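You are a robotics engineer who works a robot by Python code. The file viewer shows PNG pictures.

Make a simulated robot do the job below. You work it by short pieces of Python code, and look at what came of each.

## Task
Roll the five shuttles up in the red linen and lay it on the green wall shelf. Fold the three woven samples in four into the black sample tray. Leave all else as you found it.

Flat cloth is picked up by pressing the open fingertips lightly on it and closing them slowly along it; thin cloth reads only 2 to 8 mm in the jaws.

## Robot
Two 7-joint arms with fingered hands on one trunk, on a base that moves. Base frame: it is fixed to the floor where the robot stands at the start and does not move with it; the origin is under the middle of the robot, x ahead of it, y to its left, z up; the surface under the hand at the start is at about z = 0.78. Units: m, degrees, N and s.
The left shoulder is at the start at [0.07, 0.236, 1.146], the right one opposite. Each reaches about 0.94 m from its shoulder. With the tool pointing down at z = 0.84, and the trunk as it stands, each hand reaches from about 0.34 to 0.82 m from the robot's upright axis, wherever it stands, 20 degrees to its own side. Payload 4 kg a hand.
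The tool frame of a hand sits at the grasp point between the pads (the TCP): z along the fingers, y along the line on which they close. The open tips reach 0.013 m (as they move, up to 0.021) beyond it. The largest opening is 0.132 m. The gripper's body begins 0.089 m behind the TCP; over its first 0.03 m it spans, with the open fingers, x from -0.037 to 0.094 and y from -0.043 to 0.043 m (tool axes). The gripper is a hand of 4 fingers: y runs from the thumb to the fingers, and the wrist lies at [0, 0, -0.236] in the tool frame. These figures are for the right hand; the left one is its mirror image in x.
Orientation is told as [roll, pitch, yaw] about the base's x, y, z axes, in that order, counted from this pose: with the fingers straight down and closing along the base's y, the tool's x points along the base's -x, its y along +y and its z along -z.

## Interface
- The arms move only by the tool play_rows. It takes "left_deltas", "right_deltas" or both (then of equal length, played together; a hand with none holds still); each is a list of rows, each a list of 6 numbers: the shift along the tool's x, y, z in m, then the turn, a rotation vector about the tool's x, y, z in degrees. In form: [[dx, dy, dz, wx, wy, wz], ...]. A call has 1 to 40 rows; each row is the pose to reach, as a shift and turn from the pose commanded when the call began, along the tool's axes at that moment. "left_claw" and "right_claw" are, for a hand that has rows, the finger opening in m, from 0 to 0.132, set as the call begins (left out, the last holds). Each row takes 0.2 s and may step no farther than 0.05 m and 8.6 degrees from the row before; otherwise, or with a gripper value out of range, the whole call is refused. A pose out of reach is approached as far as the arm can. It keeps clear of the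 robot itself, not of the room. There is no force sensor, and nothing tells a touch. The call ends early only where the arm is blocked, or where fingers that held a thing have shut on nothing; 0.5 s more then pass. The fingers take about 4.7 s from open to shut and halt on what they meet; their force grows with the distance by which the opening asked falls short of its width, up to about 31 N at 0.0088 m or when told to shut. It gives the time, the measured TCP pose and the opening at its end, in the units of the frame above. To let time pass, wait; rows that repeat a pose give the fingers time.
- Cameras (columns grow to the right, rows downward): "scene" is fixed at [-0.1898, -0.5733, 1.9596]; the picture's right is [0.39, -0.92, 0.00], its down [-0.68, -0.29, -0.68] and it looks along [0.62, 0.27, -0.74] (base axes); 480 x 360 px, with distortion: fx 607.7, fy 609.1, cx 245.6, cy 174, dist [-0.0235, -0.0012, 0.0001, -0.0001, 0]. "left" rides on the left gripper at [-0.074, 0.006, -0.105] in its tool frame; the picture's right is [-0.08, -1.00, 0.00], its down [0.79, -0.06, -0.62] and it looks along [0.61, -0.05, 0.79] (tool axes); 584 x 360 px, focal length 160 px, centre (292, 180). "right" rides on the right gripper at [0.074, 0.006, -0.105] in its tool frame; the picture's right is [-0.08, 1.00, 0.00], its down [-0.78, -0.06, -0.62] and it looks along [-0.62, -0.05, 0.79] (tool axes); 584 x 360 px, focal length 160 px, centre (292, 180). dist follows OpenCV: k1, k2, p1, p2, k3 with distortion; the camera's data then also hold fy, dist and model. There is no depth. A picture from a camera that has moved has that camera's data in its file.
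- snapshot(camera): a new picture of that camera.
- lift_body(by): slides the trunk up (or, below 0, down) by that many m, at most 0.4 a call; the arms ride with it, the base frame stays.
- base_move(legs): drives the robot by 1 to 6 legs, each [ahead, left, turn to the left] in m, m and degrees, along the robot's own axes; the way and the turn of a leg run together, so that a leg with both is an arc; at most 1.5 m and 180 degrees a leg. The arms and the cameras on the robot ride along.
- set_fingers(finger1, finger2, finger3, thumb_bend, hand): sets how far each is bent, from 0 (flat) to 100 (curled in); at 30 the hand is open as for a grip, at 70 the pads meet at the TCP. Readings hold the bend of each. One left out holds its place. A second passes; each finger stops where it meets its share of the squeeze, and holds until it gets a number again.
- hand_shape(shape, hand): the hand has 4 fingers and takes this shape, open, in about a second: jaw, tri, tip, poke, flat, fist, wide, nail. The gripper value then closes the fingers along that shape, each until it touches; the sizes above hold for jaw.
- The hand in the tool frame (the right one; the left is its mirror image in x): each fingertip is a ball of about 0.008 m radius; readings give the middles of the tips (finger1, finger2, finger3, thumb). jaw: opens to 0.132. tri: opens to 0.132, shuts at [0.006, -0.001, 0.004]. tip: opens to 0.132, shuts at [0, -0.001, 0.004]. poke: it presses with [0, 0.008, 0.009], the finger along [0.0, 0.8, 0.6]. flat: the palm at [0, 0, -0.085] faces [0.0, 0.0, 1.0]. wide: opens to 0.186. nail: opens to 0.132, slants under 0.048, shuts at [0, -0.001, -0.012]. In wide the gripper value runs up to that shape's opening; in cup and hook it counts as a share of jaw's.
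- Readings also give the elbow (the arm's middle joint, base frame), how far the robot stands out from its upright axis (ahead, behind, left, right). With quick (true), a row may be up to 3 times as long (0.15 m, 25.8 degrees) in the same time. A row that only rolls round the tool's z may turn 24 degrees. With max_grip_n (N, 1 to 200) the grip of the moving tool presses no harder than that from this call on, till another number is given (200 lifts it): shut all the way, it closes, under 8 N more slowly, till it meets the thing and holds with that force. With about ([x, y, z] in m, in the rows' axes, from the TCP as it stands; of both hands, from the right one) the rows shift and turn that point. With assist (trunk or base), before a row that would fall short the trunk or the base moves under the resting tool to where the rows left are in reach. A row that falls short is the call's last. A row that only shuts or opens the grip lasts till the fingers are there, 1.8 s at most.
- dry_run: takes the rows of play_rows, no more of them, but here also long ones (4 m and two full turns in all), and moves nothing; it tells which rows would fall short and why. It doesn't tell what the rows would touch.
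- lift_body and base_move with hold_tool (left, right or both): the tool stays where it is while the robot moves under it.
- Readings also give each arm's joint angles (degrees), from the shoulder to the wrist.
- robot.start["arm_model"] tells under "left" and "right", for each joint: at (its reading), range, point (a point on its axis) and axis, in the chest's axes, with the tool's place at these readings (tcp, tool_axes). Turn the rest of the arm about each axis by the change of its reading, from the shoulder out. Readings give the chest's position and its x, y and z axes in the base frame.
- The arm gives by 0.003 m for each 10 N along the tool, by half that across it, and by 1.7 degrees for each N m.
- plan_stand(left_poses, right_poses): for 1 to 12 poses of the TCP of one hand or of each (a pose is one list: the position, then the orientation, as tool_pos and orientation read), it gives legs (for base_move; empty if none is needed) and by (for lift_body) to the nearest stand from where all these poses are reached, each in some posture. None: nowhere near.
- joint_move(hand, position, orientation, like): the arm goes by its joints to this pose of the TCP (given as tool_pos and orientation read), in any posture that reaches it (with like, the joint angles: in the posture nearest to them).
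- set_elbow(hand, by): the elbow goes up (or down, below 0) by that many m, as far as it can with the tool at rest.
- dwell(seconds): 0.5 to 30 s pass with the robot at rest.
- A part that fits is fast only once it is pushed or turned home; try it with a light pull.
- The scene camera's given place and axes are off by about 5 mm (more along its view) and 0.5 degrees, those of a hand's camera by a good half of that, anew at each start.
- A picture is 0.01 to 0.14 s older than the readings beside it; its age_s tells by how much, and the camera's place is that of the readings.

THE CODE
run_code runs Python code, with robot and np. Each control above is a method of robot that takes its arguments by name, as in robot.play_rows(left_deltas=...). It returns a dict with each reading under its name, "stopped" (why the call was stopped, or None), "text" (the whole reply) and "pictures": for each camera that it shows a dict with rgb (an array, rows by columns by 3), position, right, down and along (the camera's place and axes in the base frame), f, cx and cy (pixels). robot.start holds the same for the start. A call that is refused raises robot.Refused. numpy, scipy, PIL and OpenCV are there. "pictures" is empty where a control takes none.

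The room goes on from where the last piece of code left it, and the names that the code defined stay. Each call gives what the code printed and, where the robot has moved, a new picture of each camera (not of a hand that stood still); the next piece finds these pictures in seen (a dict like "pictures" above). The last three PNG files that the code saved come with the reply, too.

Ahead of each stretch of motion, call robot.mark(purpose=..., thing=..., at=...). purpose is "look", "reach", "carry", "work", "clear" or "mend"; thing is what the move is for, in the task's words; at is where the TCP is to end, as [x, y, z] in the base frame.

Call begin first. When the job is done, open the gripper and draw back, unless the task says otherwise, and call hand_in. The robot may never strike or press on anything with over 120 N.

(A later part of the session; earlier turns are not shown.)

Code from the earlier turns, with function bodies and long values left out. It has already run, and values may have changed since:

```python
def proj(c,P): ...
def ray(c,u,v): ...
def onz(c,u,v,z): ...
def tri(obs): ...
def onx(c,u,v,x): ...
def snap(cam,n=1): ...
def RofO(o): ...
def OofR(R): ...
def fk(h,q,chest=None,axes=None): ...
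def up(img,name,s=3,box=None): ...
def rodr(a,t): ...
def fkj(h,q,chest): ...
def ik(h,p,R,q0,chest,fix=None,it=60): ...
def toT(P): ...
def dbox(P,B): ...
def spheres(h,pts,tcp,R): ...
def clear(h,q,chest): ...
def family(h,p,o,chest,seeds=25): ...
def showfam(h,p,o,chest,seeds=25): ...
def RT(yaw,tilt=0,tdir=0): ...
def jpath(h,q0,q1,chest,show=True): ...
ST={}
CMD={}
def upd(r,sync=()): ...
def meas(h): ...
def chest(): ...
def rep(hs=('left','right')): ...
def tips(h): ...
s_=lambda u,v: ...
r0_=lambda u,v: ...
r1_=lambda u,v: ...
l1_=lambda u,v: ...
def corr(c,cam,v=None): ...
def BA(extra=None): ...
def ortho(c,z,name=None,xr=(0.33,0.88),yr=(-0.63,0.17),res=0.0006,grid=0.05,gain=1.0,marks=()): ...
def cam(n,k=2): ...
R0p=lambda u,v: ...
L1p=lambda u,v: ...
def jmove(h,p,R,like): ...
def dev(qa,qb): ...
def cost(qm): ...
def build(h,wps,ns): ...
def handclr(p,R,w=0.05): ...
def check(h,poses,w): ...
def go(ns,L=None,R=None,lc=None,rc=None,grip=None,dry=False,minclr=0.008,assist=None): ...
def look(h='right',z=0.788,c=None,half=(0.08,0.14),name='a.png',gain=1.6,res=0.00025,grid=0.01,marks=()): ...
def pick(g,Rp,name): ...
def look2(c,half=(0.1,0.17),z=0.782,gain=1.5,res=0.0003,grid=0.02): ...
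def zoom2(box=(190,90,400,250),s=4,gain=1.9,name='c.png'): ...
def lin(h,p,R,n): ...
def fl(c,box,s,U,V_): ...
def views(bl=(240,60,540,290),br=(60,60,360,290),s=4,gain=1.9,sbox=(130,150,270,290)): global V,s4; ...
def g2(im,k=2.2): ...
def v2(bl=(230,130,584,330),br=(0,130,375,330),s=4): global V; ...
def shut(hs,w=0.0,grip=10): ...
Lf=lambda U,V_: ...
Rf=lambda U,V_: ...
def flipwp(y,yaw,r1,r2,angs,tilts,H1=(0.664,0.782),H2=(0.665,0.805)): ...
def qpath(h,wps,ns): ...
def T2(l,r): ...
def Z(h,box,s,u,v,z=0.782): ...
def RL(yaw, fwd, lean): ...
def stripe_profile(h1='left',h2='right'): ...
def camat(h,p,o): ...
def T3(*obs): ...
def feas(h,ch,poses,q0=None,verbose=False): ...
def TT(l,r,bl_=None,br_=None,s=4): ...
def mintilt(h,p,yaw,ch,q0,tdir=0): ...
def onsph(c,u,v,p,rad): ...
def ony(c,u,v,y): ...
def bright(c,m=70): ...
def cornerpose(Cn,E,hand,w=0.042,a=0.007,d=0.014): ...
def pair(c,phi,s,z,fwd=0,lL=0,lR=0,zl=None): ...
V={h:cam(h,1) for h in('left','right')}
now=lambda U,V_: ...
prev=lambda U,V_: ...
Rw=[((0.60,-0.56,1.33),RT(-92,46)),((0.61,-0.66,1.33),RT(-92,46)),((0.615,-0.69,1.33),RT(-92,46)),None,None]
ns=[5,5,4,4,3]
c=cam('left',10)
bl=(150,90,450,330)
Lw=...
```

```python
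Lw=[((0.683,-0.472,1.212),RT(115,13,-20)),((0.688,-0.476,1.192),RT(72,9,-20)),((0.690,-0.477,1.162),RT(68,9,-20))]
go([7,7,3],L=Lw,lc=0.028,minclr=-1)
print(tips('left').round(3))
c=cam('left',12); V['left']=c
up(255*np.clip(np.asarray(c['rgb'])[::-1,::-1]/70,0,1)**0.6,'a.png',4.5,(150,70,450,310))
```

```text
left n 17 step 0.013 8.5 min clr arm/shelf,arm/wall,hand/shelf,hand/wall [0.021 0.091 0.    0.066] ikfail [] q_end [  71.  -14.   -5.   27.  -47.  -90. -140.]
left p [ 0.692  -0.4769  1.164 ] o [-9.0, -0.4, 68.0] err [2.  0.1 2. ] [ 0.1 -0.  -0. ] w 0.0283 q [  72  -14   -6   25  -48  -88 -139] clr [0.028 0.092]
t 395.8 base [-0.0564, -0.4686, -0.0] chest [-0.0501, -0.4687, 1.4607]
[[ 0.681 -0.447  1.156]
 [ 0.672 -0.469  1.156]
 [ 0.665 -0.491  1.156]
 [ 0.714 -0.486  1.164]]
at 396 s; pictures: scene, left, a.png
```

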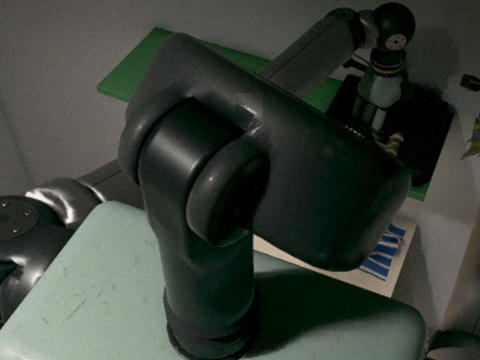

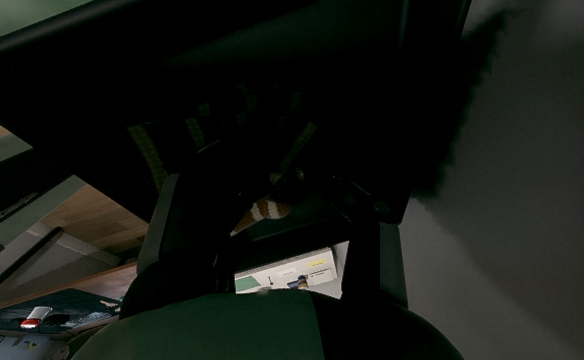

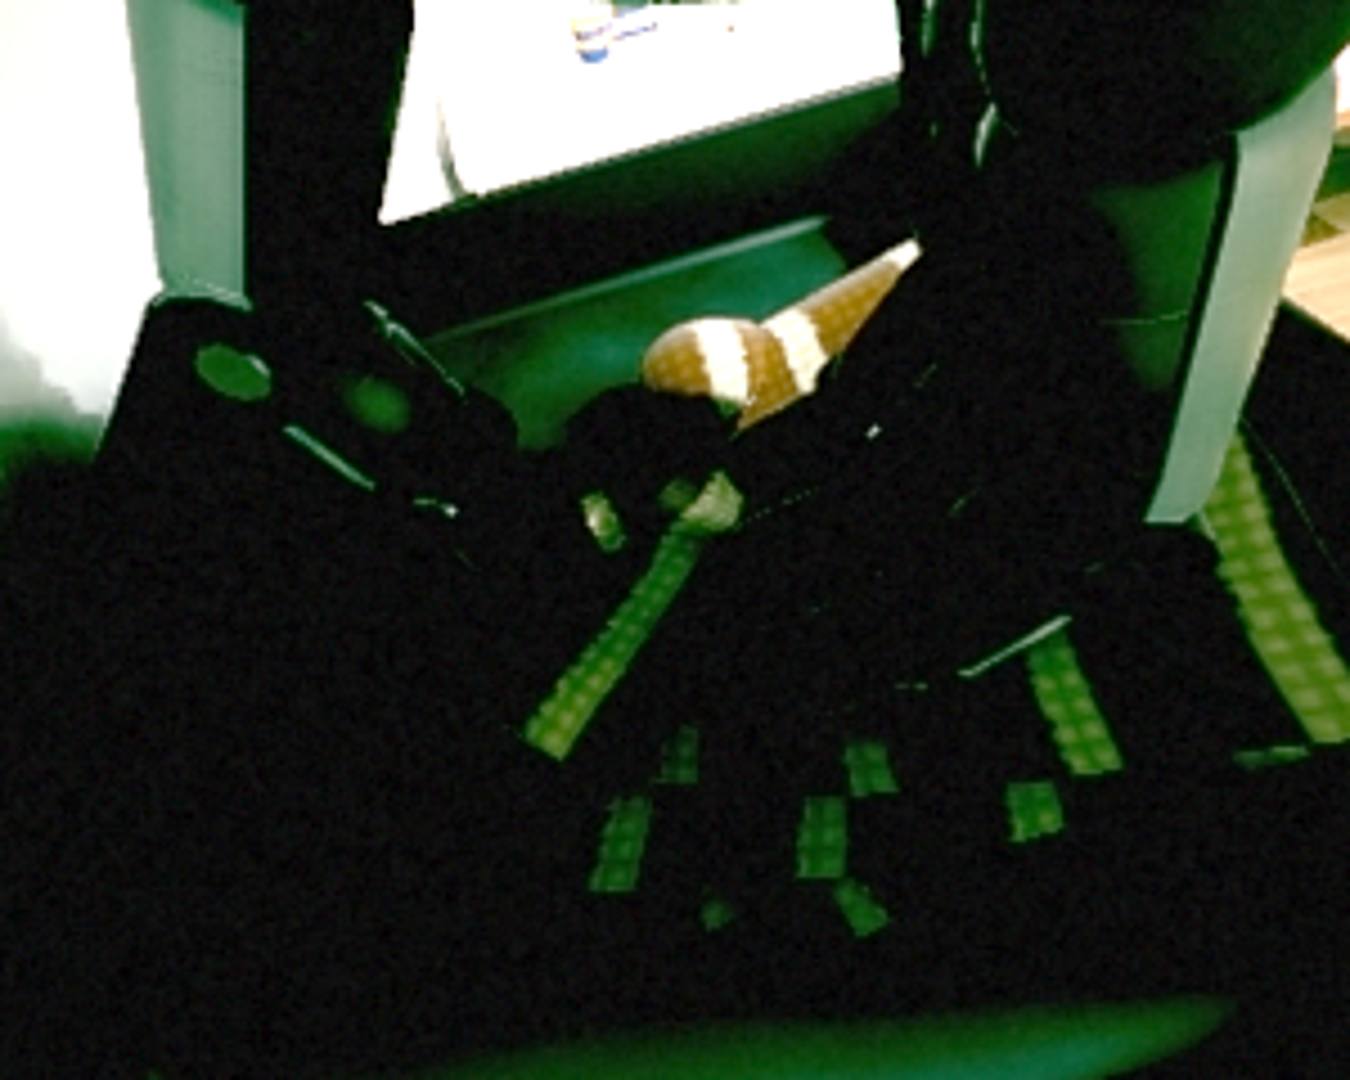

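```python
shut(['left'],0.0,10)
go([2,3],L=[((0.686,-0.476,1.18),RT(69,10,-20)),((0.665,-0.468,1.245),RT(72,18,-15))],minclr=-1)
print(ST['left_fingertips'])
c=cam('left',10); V['left']=c
up(255*np.clip(np.asarray(c['rgb'])[::-1,::-1]/80,0,1)**0.6,'a.png',4.2,(150,90,470,360))
S=cam('scene',10); up(255*np.clip(np.asarray(S['rgb'])/90,0,1)**0.6,'s.png',6,(310,40,480,200))
```

```text
left p [ 0.6934 -0.4773  1.1634] o [-9.2, -0.4, 68.0] err [ 3.4 -0.3  1.4] [ 0.  -0.2 -0. ] w 0.0 q [  72  -14   -6   25  -48  -87 -139] clr [0.028 0.09 ]
t 398.3 base [-0.0563, -0.4686, -0.0] chest [-0.0492, -0.4686, 1.4608]
[[-0.0234, -0.0001, 0.0041], [-0.0007, 0.0083, 0.0065], [0.0226, -0.0042, 0.0032], [-0.0006, -0.009, 0.0041]]
  left n 5 step 0.030 3.9 min clr arm/shelf,arm/wall,hand/shelf,hand/wall [0.027 0.093 0.    0.076] ikfail [] q_end [  61.  -22.   11.   58.  -63. -112. -129.]
left p [ 0.6653 -0.4685  1.2451] o [-18.1, -1.0, 72.0] err [ 0.3 -0.5  0.1] [ 0.  -0.1 -0.1] w 0.0 q [  56  -20    2   66  -41 -109 -147] clr [0.106 0.133]
t 400.4 base [-0.0564, -0.4686, -0.0] chest [-0.0493, -0.4687, 1.461]
[[-0.0222, -0.001, 0.0025], [0.0005, 0.0104, 0.008], [0.023, -0.005, 0.0022], [-0.0005, -0.0079, 0.0039]]
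at 401 s; pictures: scene, left, a.png, s.png
```

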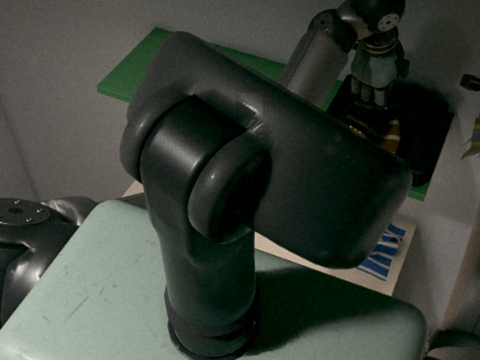

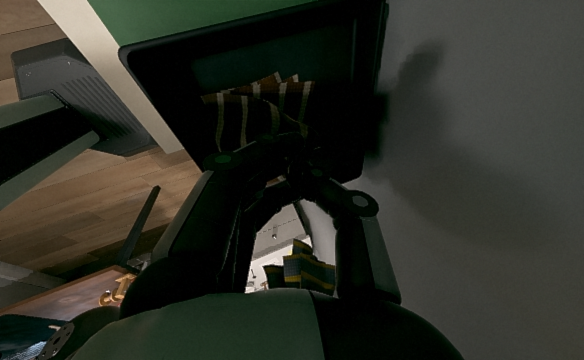

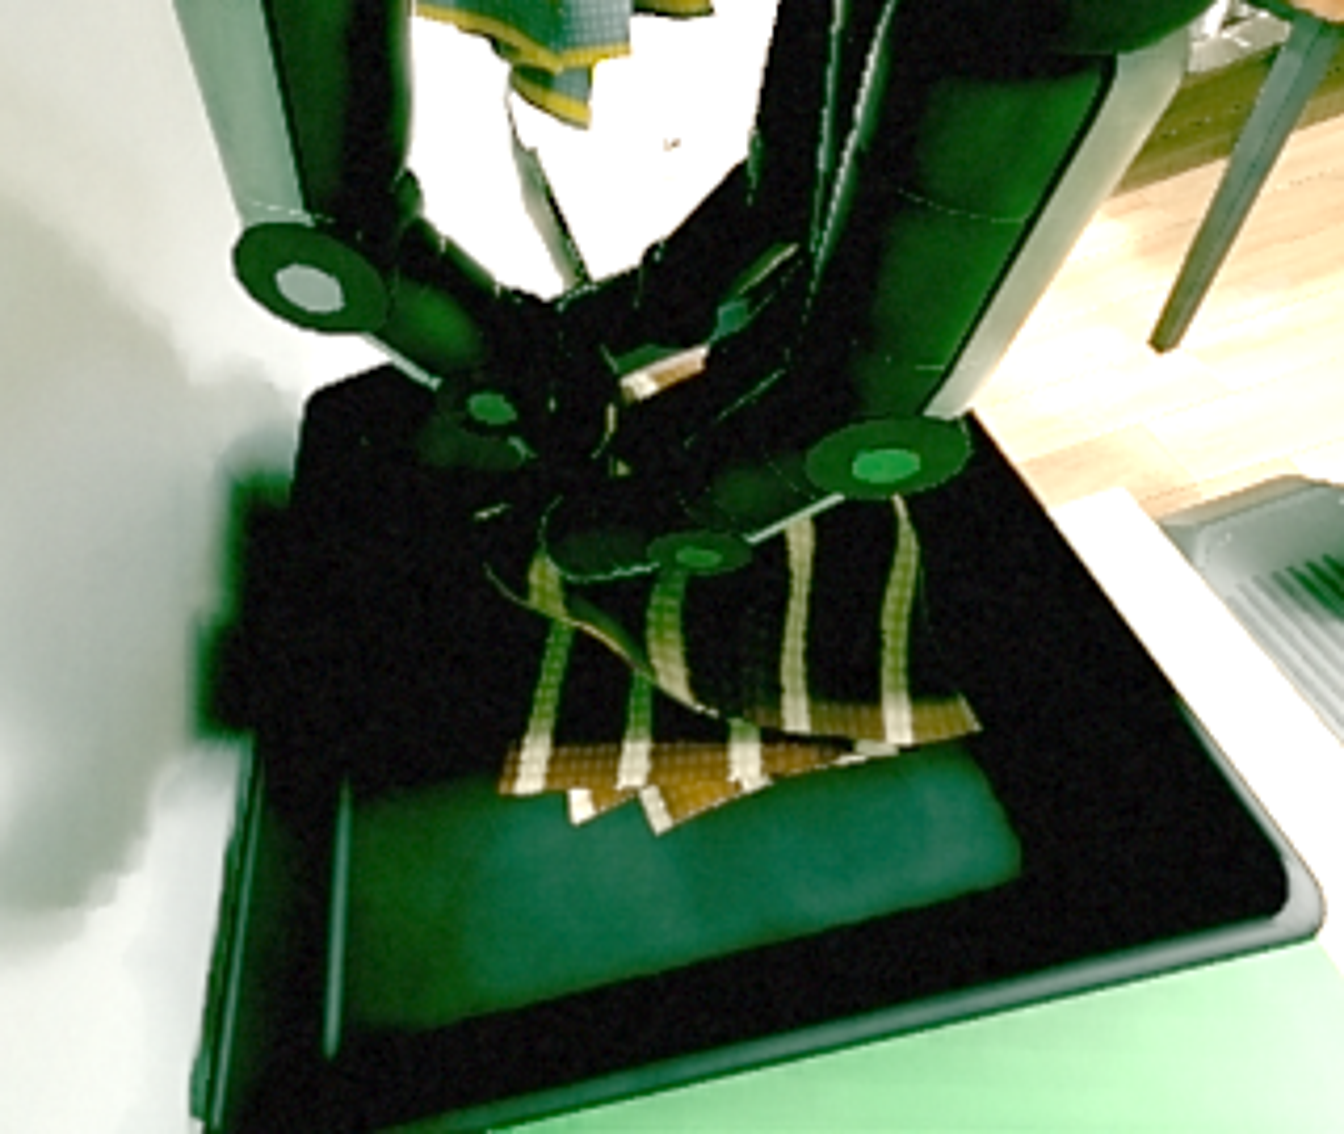

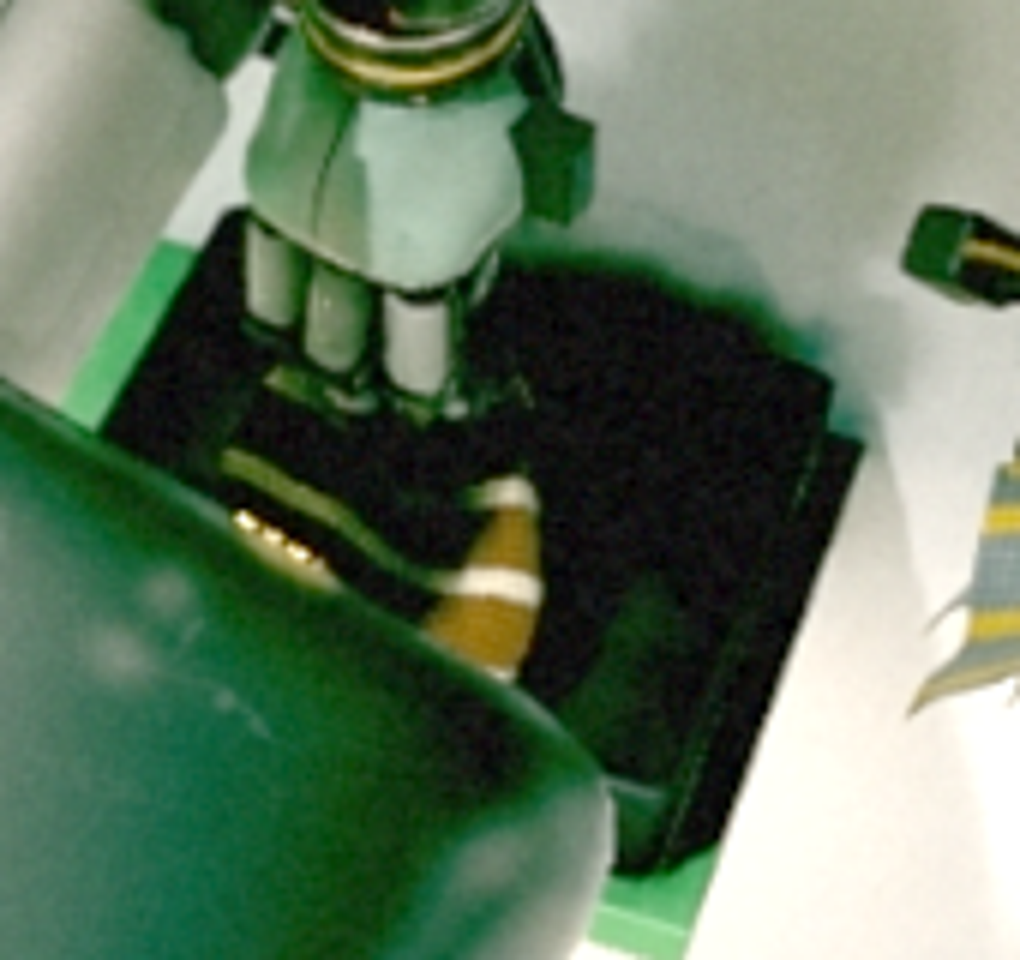

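```python
Lw=[((0.63,-0.455,1.345),RT(82,38,-10)),((0.575,-0.44,1.44),RT(100,62,-5)),((0.50,-0.42,1.42),RT(125,68,-5)),((0.465,-0.41,1.27),RT(155,46,-5)),((0.46,-0.41,1.10),RT(175,18,0))]
ns=[6,7,5,8,7]
print(go(ns,L=Lw,dry=True,minclr=0.0))
```

```text
left n 33 step 0.032 6.5 min clr arm/shelf,arm/wall,hand/shelf,hand/wall [0.105 0.134 0.045 0.112] ikfail [] q_end [  16.    2.  -31.  116.    2. -113.  -66.]
True
at 401 s; pictures: scene
```

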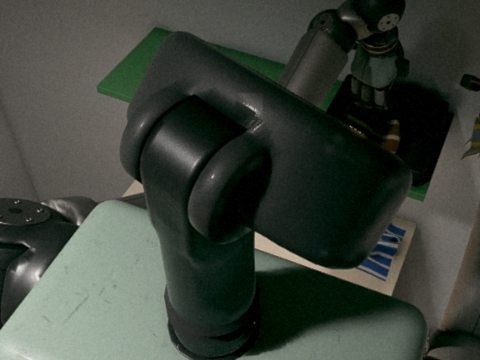

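```python
robot.mark(purpose='mend',thing='brown woven sample, back to the table to refold',at=[0.46,-0.41,1.10])
go(ns,L=Lw,minclr=0.0)
print(ST['left_fingertips'])
```

```text
left n 33 step 0.032 6.5 min clr arm/shelf,arm/wall,hand/shelf,hand/wall [0.105 0.134 0.045 0.112] ikfail [] q_end [  16.    2.  -31.  116.    2. -113.  -66.]
left p [ 0.4602 -0.4098  1.099 ] o [-1.9, 17.8, 174.8] err [ 0.2  0.2 -1. ] [0.3 0.1 0.1] w 0.0 q [  16    2  -30  115    1 -112  -65] clr [0.107 0.339]
t 408.2 base [-0.0564, -0.4686, -0.0] chest [-0.0502, -0.4681, 1.4608]
[[-0.0226, -0.002, 0.0026], [0.0005, 0.0104, 0.008], [0.0233, -0.0059, 0.0022], [-0.0001, -0.0054, 0.0033]]
at 408 s; pictures: scene, left
```

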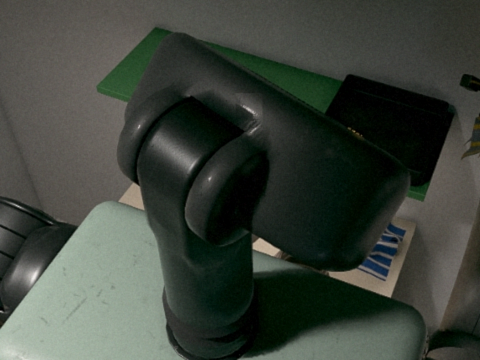

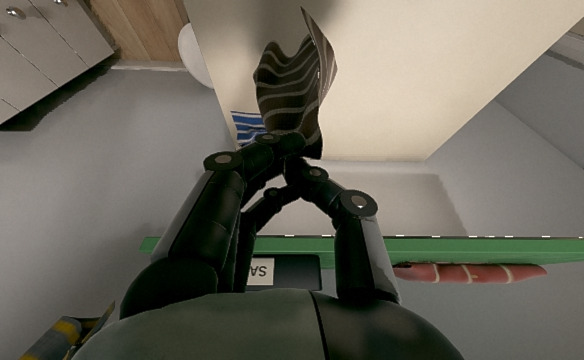

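```python
V={h:cam(h,1) for h in('left','right')}
up(g2(V['left']['rgb'])[::-1,::-1],'a.png',3.5,(130,110,480,360)); up(g2(V['right']['rgb'],2.6),'b.png',2.2)
S=cam('scene',2); up(g2(S['rgb'],1.8),'s.png',2.2)
```

```text
at 411 s; pictures: a.png, b.png, s.png
```

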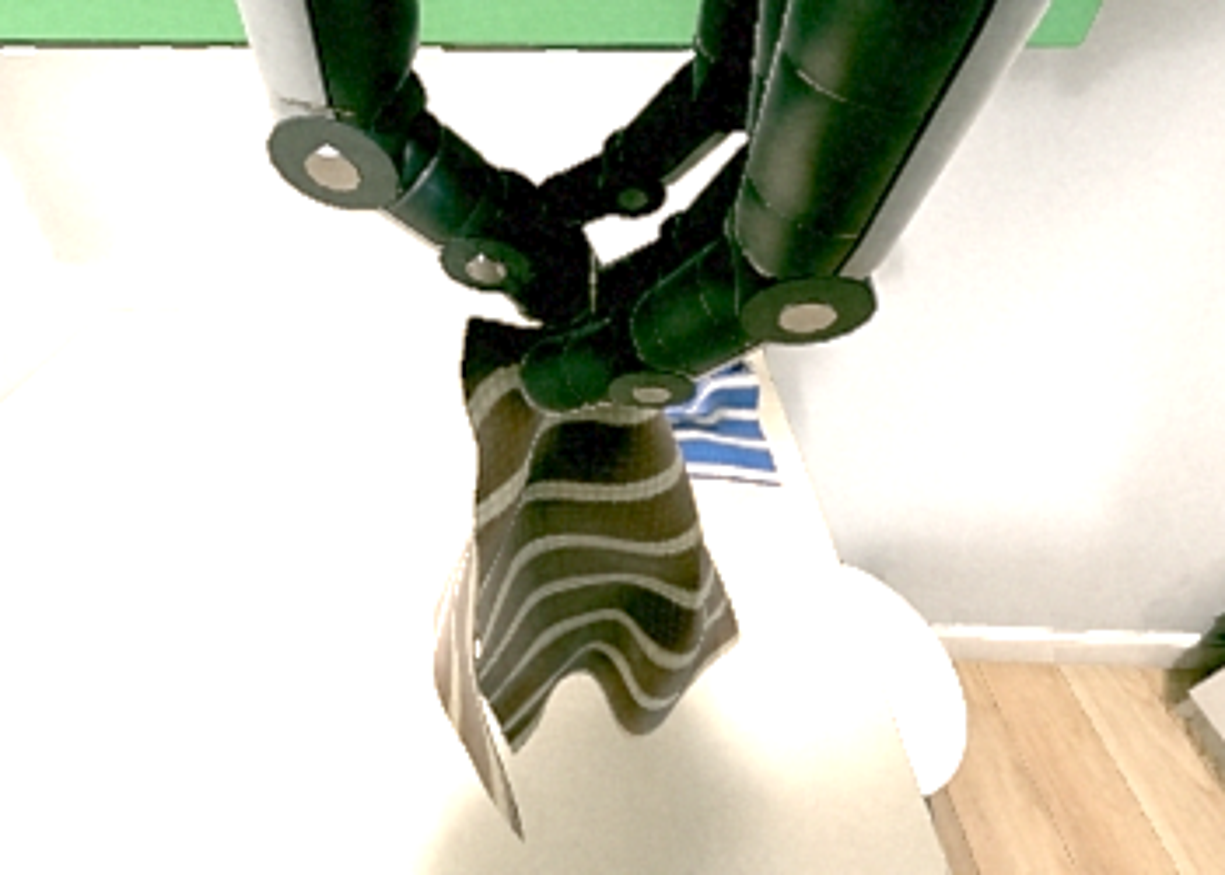

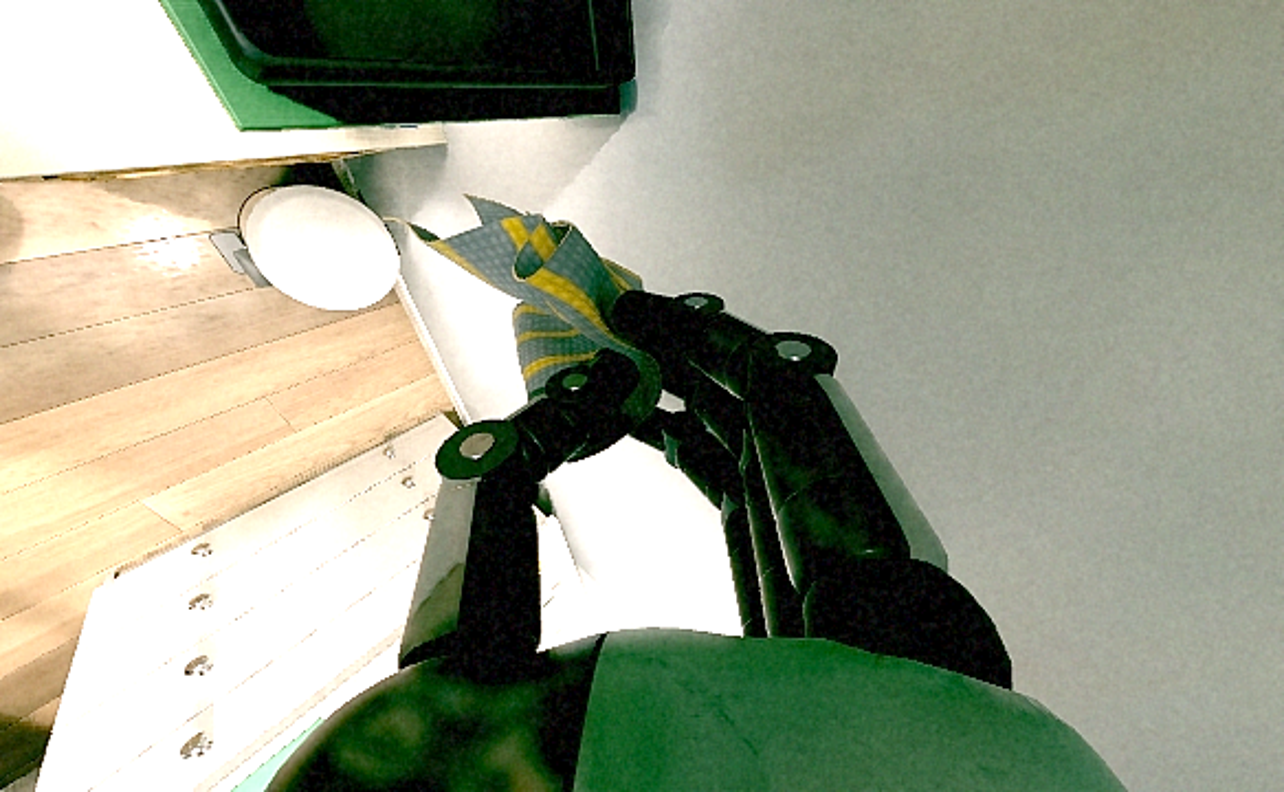

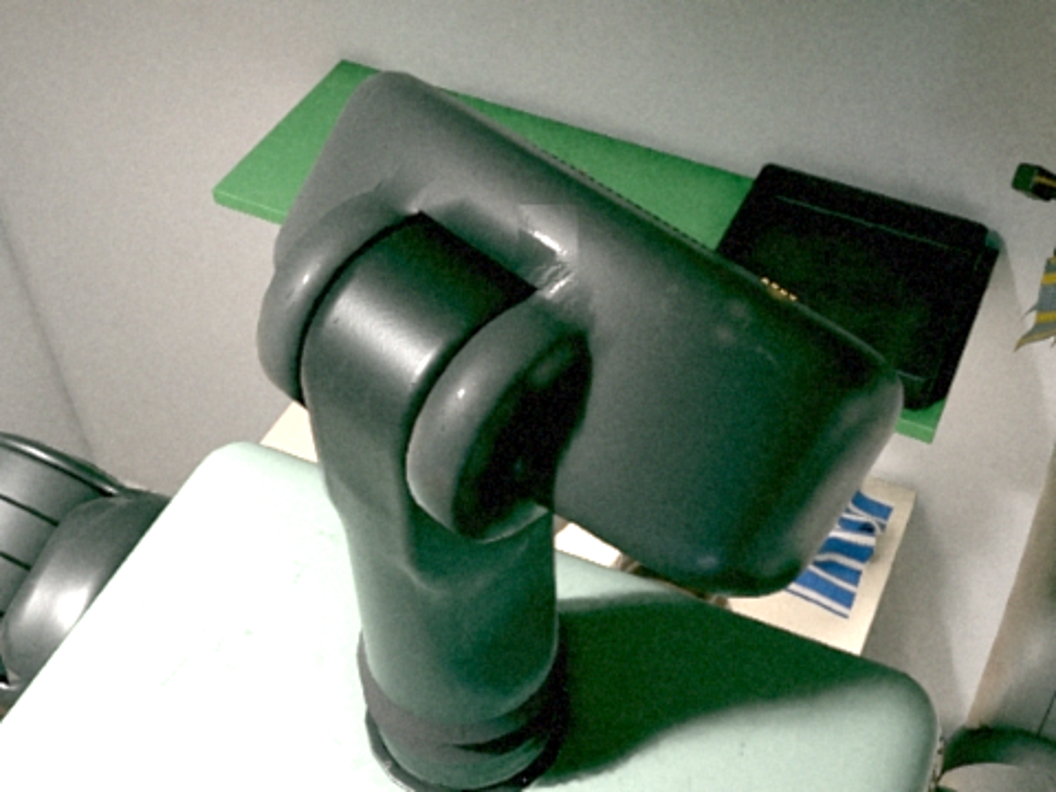

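```python
Rw=[((0.675,-0.57,1.333),RT(-92,45)),((0.725,-0.492,1.315),RT(-92,43)),((0.735,-0.486,1.262),RT(-92,42))]
ns=[4,4,4]
if go(ns,R=Rw,dry=True):
    robot.mark(purpose='carry',thing='gray woven sample, into the black sample tray',at=[0.735,-0.486,1.262])
    go(ns,R=Rw)
    c=cam('right',8); V['right']=c
    up(255*np.clip(np.asarray(c['rgb'])/70,0,1)**0.6,'b.png',5,(130,20,370,230))
    S=cam('scene',8); up(255*np.clip(np.asarray(S['rgb'])/90,0,1)**0.6,'s.png',6,(310,30,480,190))
```

```text
right n 12 step 0.044 0.6 min clr arm/shelf,arm/wall,hand/shelf,hand/wall [0.099 0.093 0.054 0.055] ikfail [] q_end [ 52.  -6. -28.  75.   2. -86.  28.]
  right n 12 step 0.044 0.6 min clr arm/shelf,arm/wall,hand/shelf,hand/wall [0.099 0.093 0.054 0.055] ikfail [] q_end [ 52.  -6. -28.  75.   2. -86.  28.]
right p [ 0.7366 -0.4865  1.2614] o [41.9, 1.4, -91.4] err [ 1.6 -0.5 -0.6] [0.1 0.1 0.1] w 0.0 q [ 52  -6 -28  75   3 -86  28] clr [0.104 0.094]
t 415.9 base [-0.0564, -0.4686, -0.0] chest [-0.0498, -0.4672, 1.4609]
at 416 s; pictures: scene, right, b.png, s.png
```

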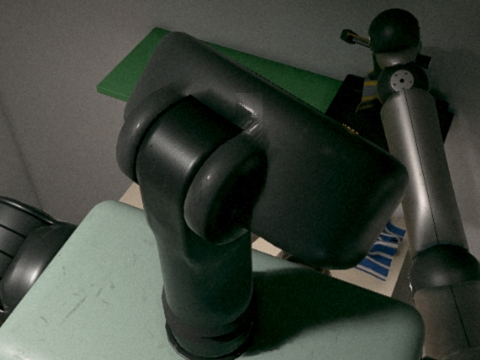

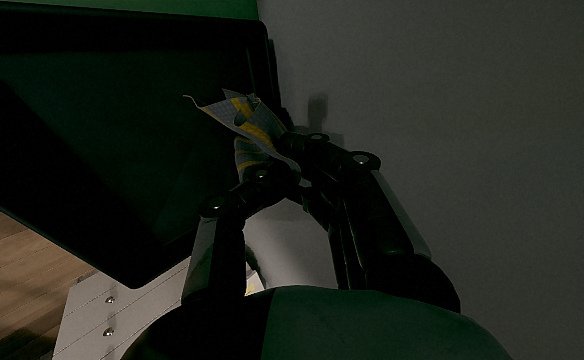

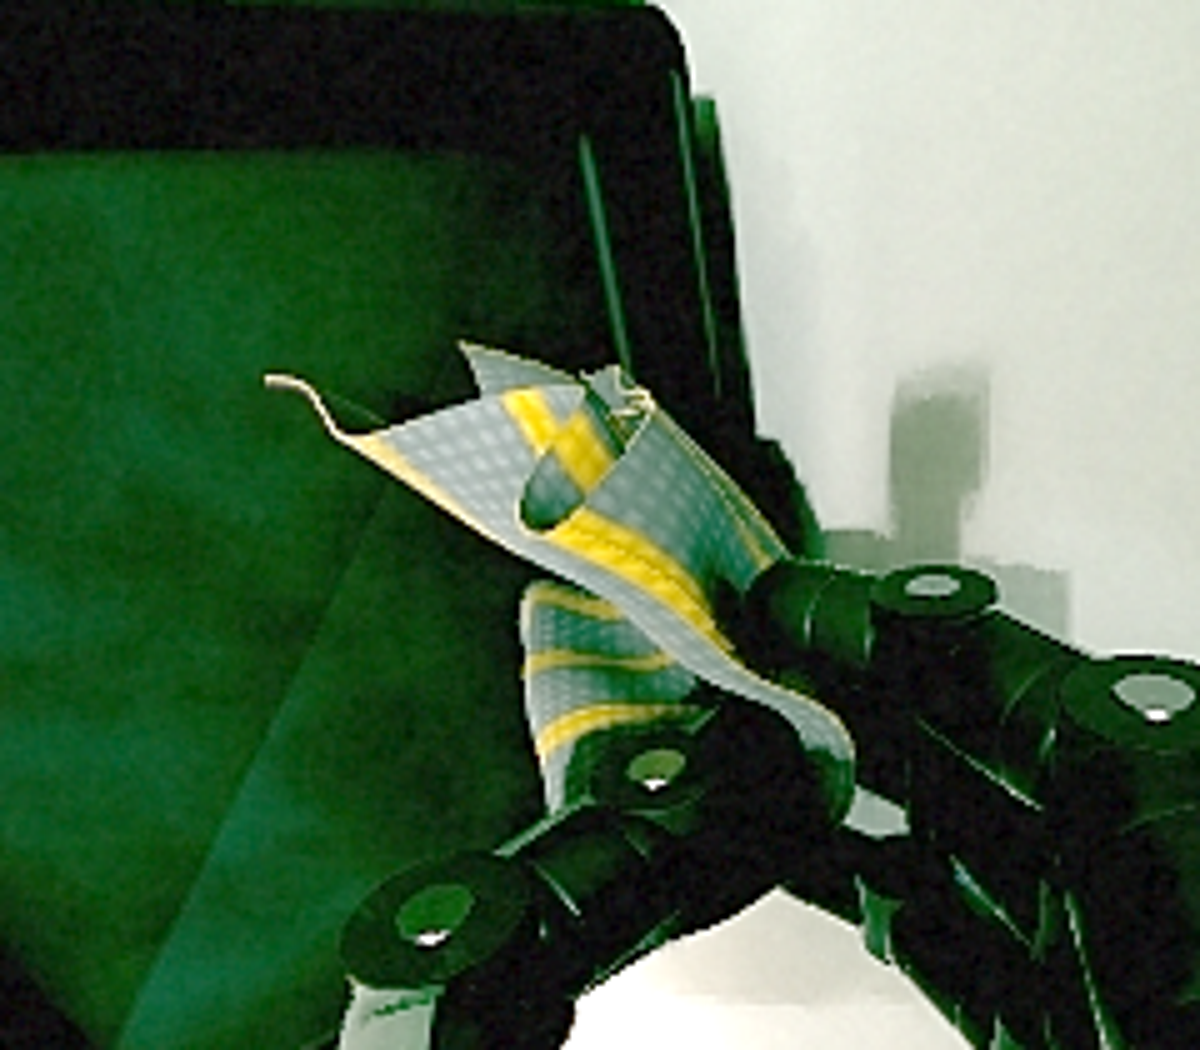

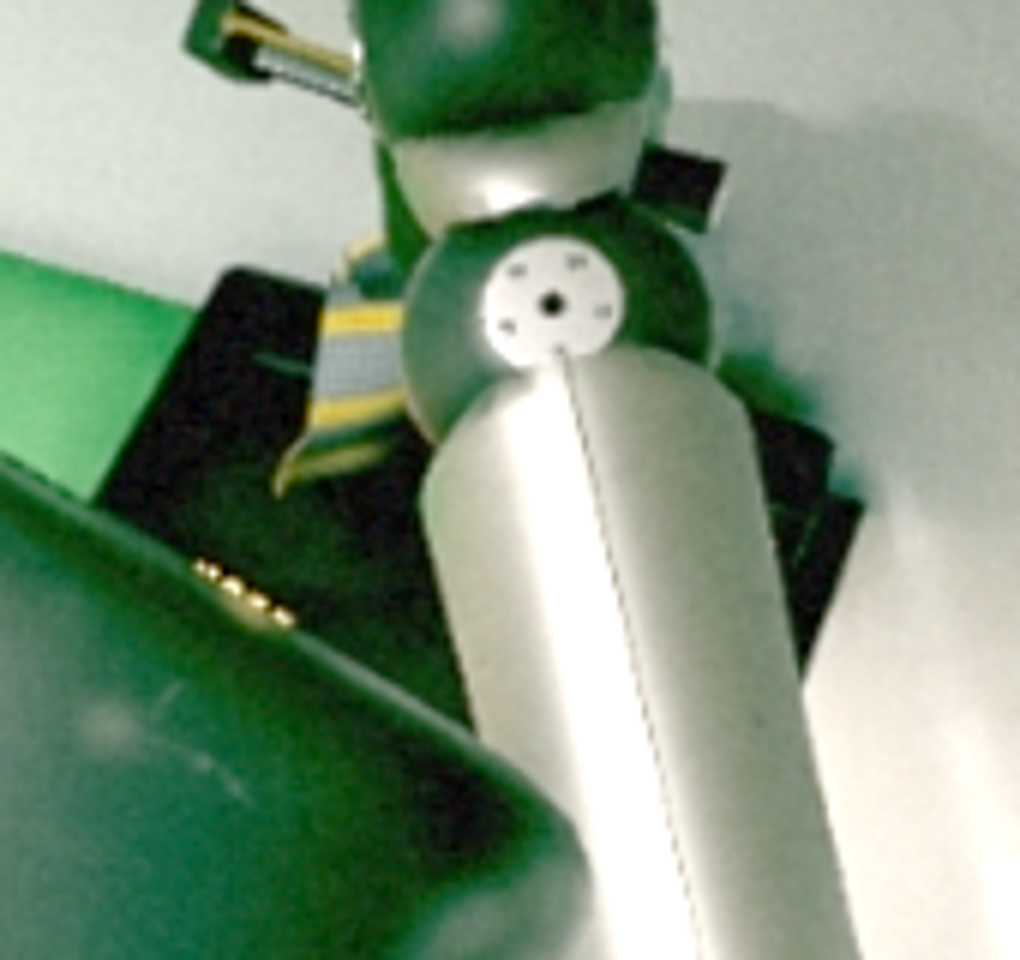

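```python
print(T3((c,130+266/5,20+380/5),(S,310+278/6,30+495/6)))
print(T3((c,130+355/5,20+440/5),(S,310+305/6,30+437/6)))
print(T3((c,130+515/5,20+392/5),(S,310+322/6,30+320/6)),T3((c,130+380/5,20+440/5),(S,310+310/6,30+418/6)))
p=meas('right')[0]
print(onsph(c,130+266/5,20+380/5,p,0.125),onz(c,130+266/5,20+380/5,1.147).round(3))
```

```text
(array([ 0.7003, -0.4276,  1.1722]), array([0.0003, 0.0003]))
(array([ 0.7032, -0.4338,  1.197 ]), array([0.002, 0.002]))
(array([ 0.7161, -0.4287,  1.233 ]), array([0.0005, 0.0005])) (array([ 0.7051, -0.4337,  1.2034]), array([0.0018, 0.0018]))
[ 0.703 -0.43   1.155] [ 0.705 -0.43   1.147]
at 416 s; pictures: none, as the robot has not moved
```

```python
Rw=[((0.722,-0.486,1.235),RT(-92,43)),((0.675,-0.486,1.229),RT(-92,44)),((0.652,-0.486,1.214),RT(-92,40)),((0.640,-0.486,1.198),RT(-92,36))]
ns=[3,4,2,2]
if go(ns,R=Rw,dry=True,minclr=-1):
    go(ns,R=Rw,minclr=-1)
    c=cam('right',12); V['right']=c
    up(255*np.clip(np.asarray(c['rgb'])/60,0,1)**0.6,'b.png',5,(150,20,390,240))
    S=cam('scene',10); up(255*np.clip(np.asarray(S['rgb'])/80,0,1)**0.6,'s.png',6,(310,30,480,190))
    print(tips('right').round(3))
```

```text
right n 11 step 0.014 2.5 min clr arm/shelf,arm/wall,hand/shelf,hand/wall [0.041 0.095 0.    0.057] ikfail [] q_end [ 39.  -2. -33.  93.   6. -96.  30.]
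  right n 11 step 0.014 2.5 min clr arm/shelf,arm/wall,hand/shelf,hand/wall [0.041 0.095 0.    0.057] ikfail [] q_end [ 39.  -2. -33.  93.   6. -96.  30.]
right p [ 0.6404 -0.4869  1.1971] o [35.7, 1.3, -91.4] err [ 0.4 -0.9 -0.9] [0.1 0.3 0.2] w 0.0 q [ 39  -2 -33  92   6 -96  29] clr [0.044 0.182]
t 418.7 base [-0.0564, -0.4686, -0.0] chest [-0.0503, -0.4673, 1.4609]
[[ 0.642 -0.464  1.195]
 [ 0.649 -0.487  1.194]
 [ 0.638 -0.51   1.192]
 [ 0.633 -0.487  1.188]]
at 419 s; pictures: scene, right, b.png, s.png
```

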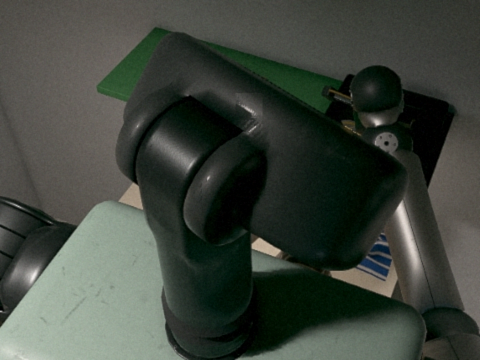

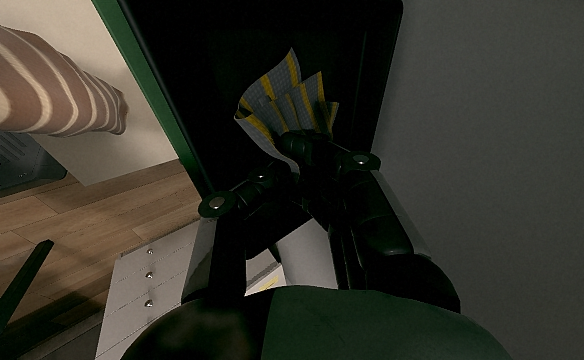

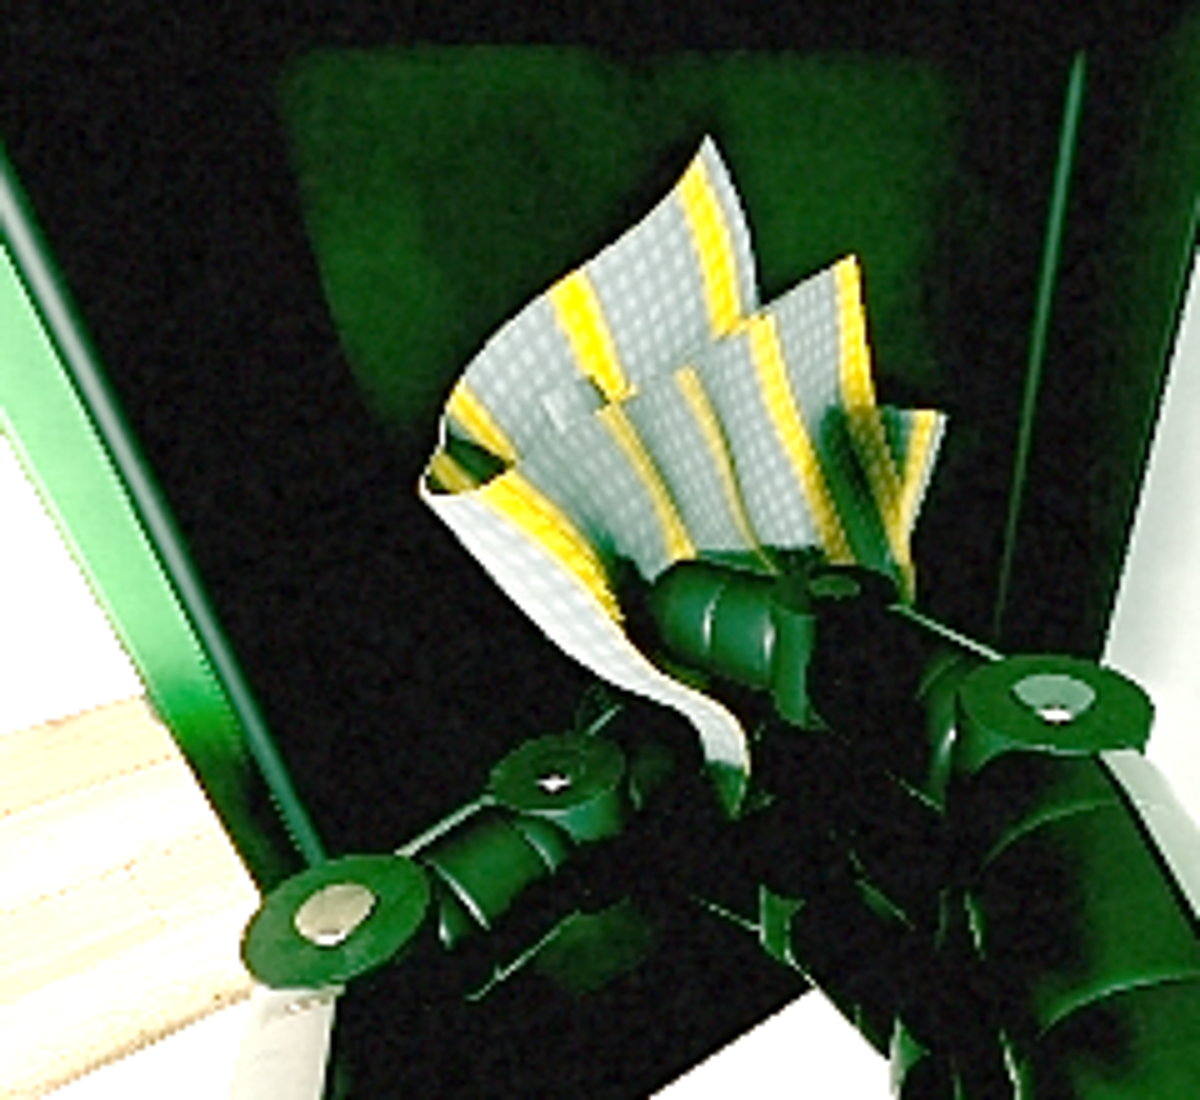

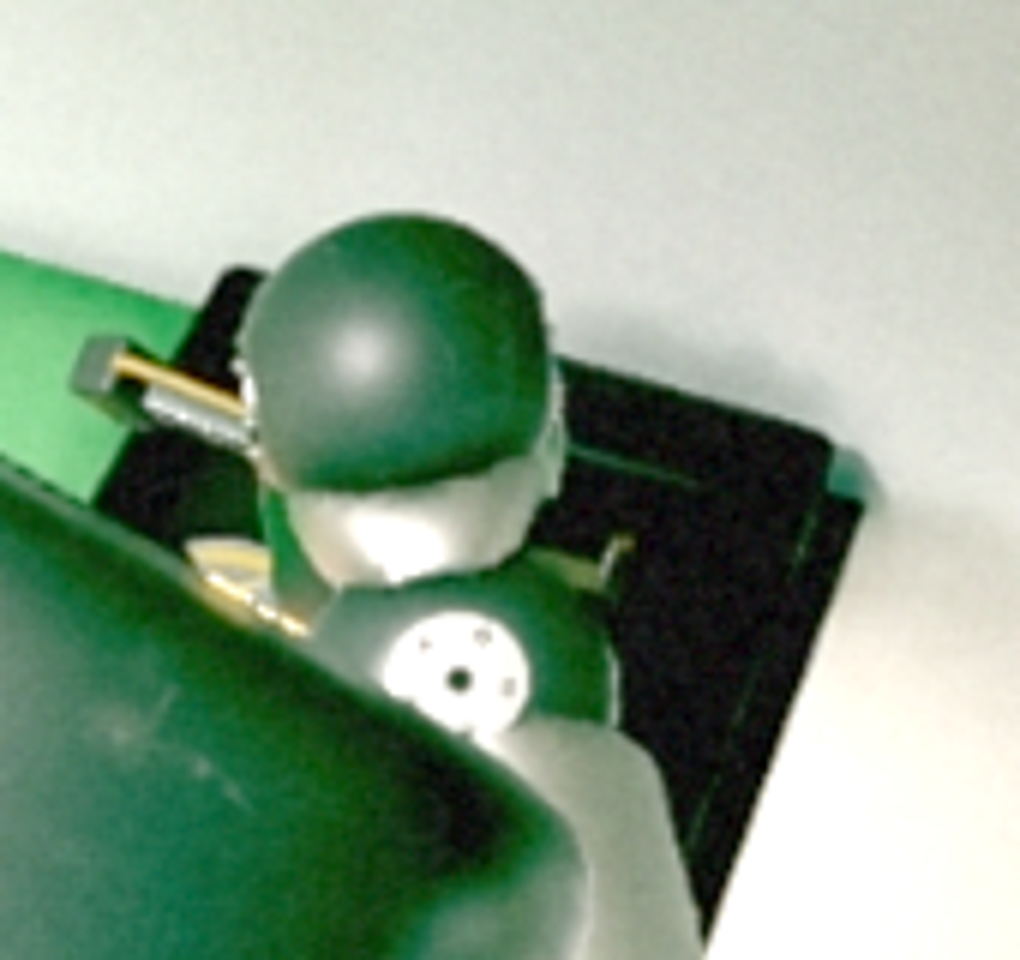

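```python
for U,V_ in [(708,135),(855,255),(945,412)]: print(onz(c,150+U/5,20+V_/5,1.15).round(3))
R_=CMD['right'][1]; p=CMD['right'][0]
Rw=[(p+R_[:,1]*0.011+np.array([-0.004,0,-0.003]),R_),(p+np.array([-0.002,0,0.03]),RT(-92,38)),((0.62,-0.486,1.285),RT(-92,44))]
ns=[4,2,3]
robot.mark(purpose='clear',thing='gray woven sample',at=[0.62,-0.486,1.285])
go(ns,R=Rw,rc=0.042,minclr=-1)
c=cam('right',12); V['right']=c; up(255*np.clip(np.asarray(c['rgb'])/70,0,1)**0.6,'b.png',5,(120,10,360,220))
ortho(bright(c,70),1.155,'a.png',xr=(0.56,0.82),yr=(-0.61,-0.35),res=0.0003,grid=0.02)
S=cam('scene',10); up(255*np.clip(np.asarray(S['rgb'])/80,0,1)**0.6,'s.png',6,(310,30,480,190))
```

```text
[ 0.683 -0.406  1.15 ]
[ 0.716 -0.427  1.15 ]
[ 0.745 -0.461  1.15 ]
  right n 9 step 0.025 2.6 min clr arm/shelf,arm/wall,hand/shelf,hand/wall [0.041 0.176 0.    0.129] ikfail [] q_end [  44.    2.  -37.  103.    6. -102.   33.]
right p [ 0.6202 -0.4867  1.2847] o [43.8, 1.5, -91.6] err [ 0.2 -0.7 -0.3] [ 0.1  0.2 -0.2] w 0.0414 q [  44    2  -37  103    7 -102   33] clr [0.127 0.212]
t 421.8 base [-0.0564, -0.4686, -0.0] chest [-0.0503, -0.4673, 1.4611]
at 422 s; pictures: scene, right, b.png, a.png, s.png
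```

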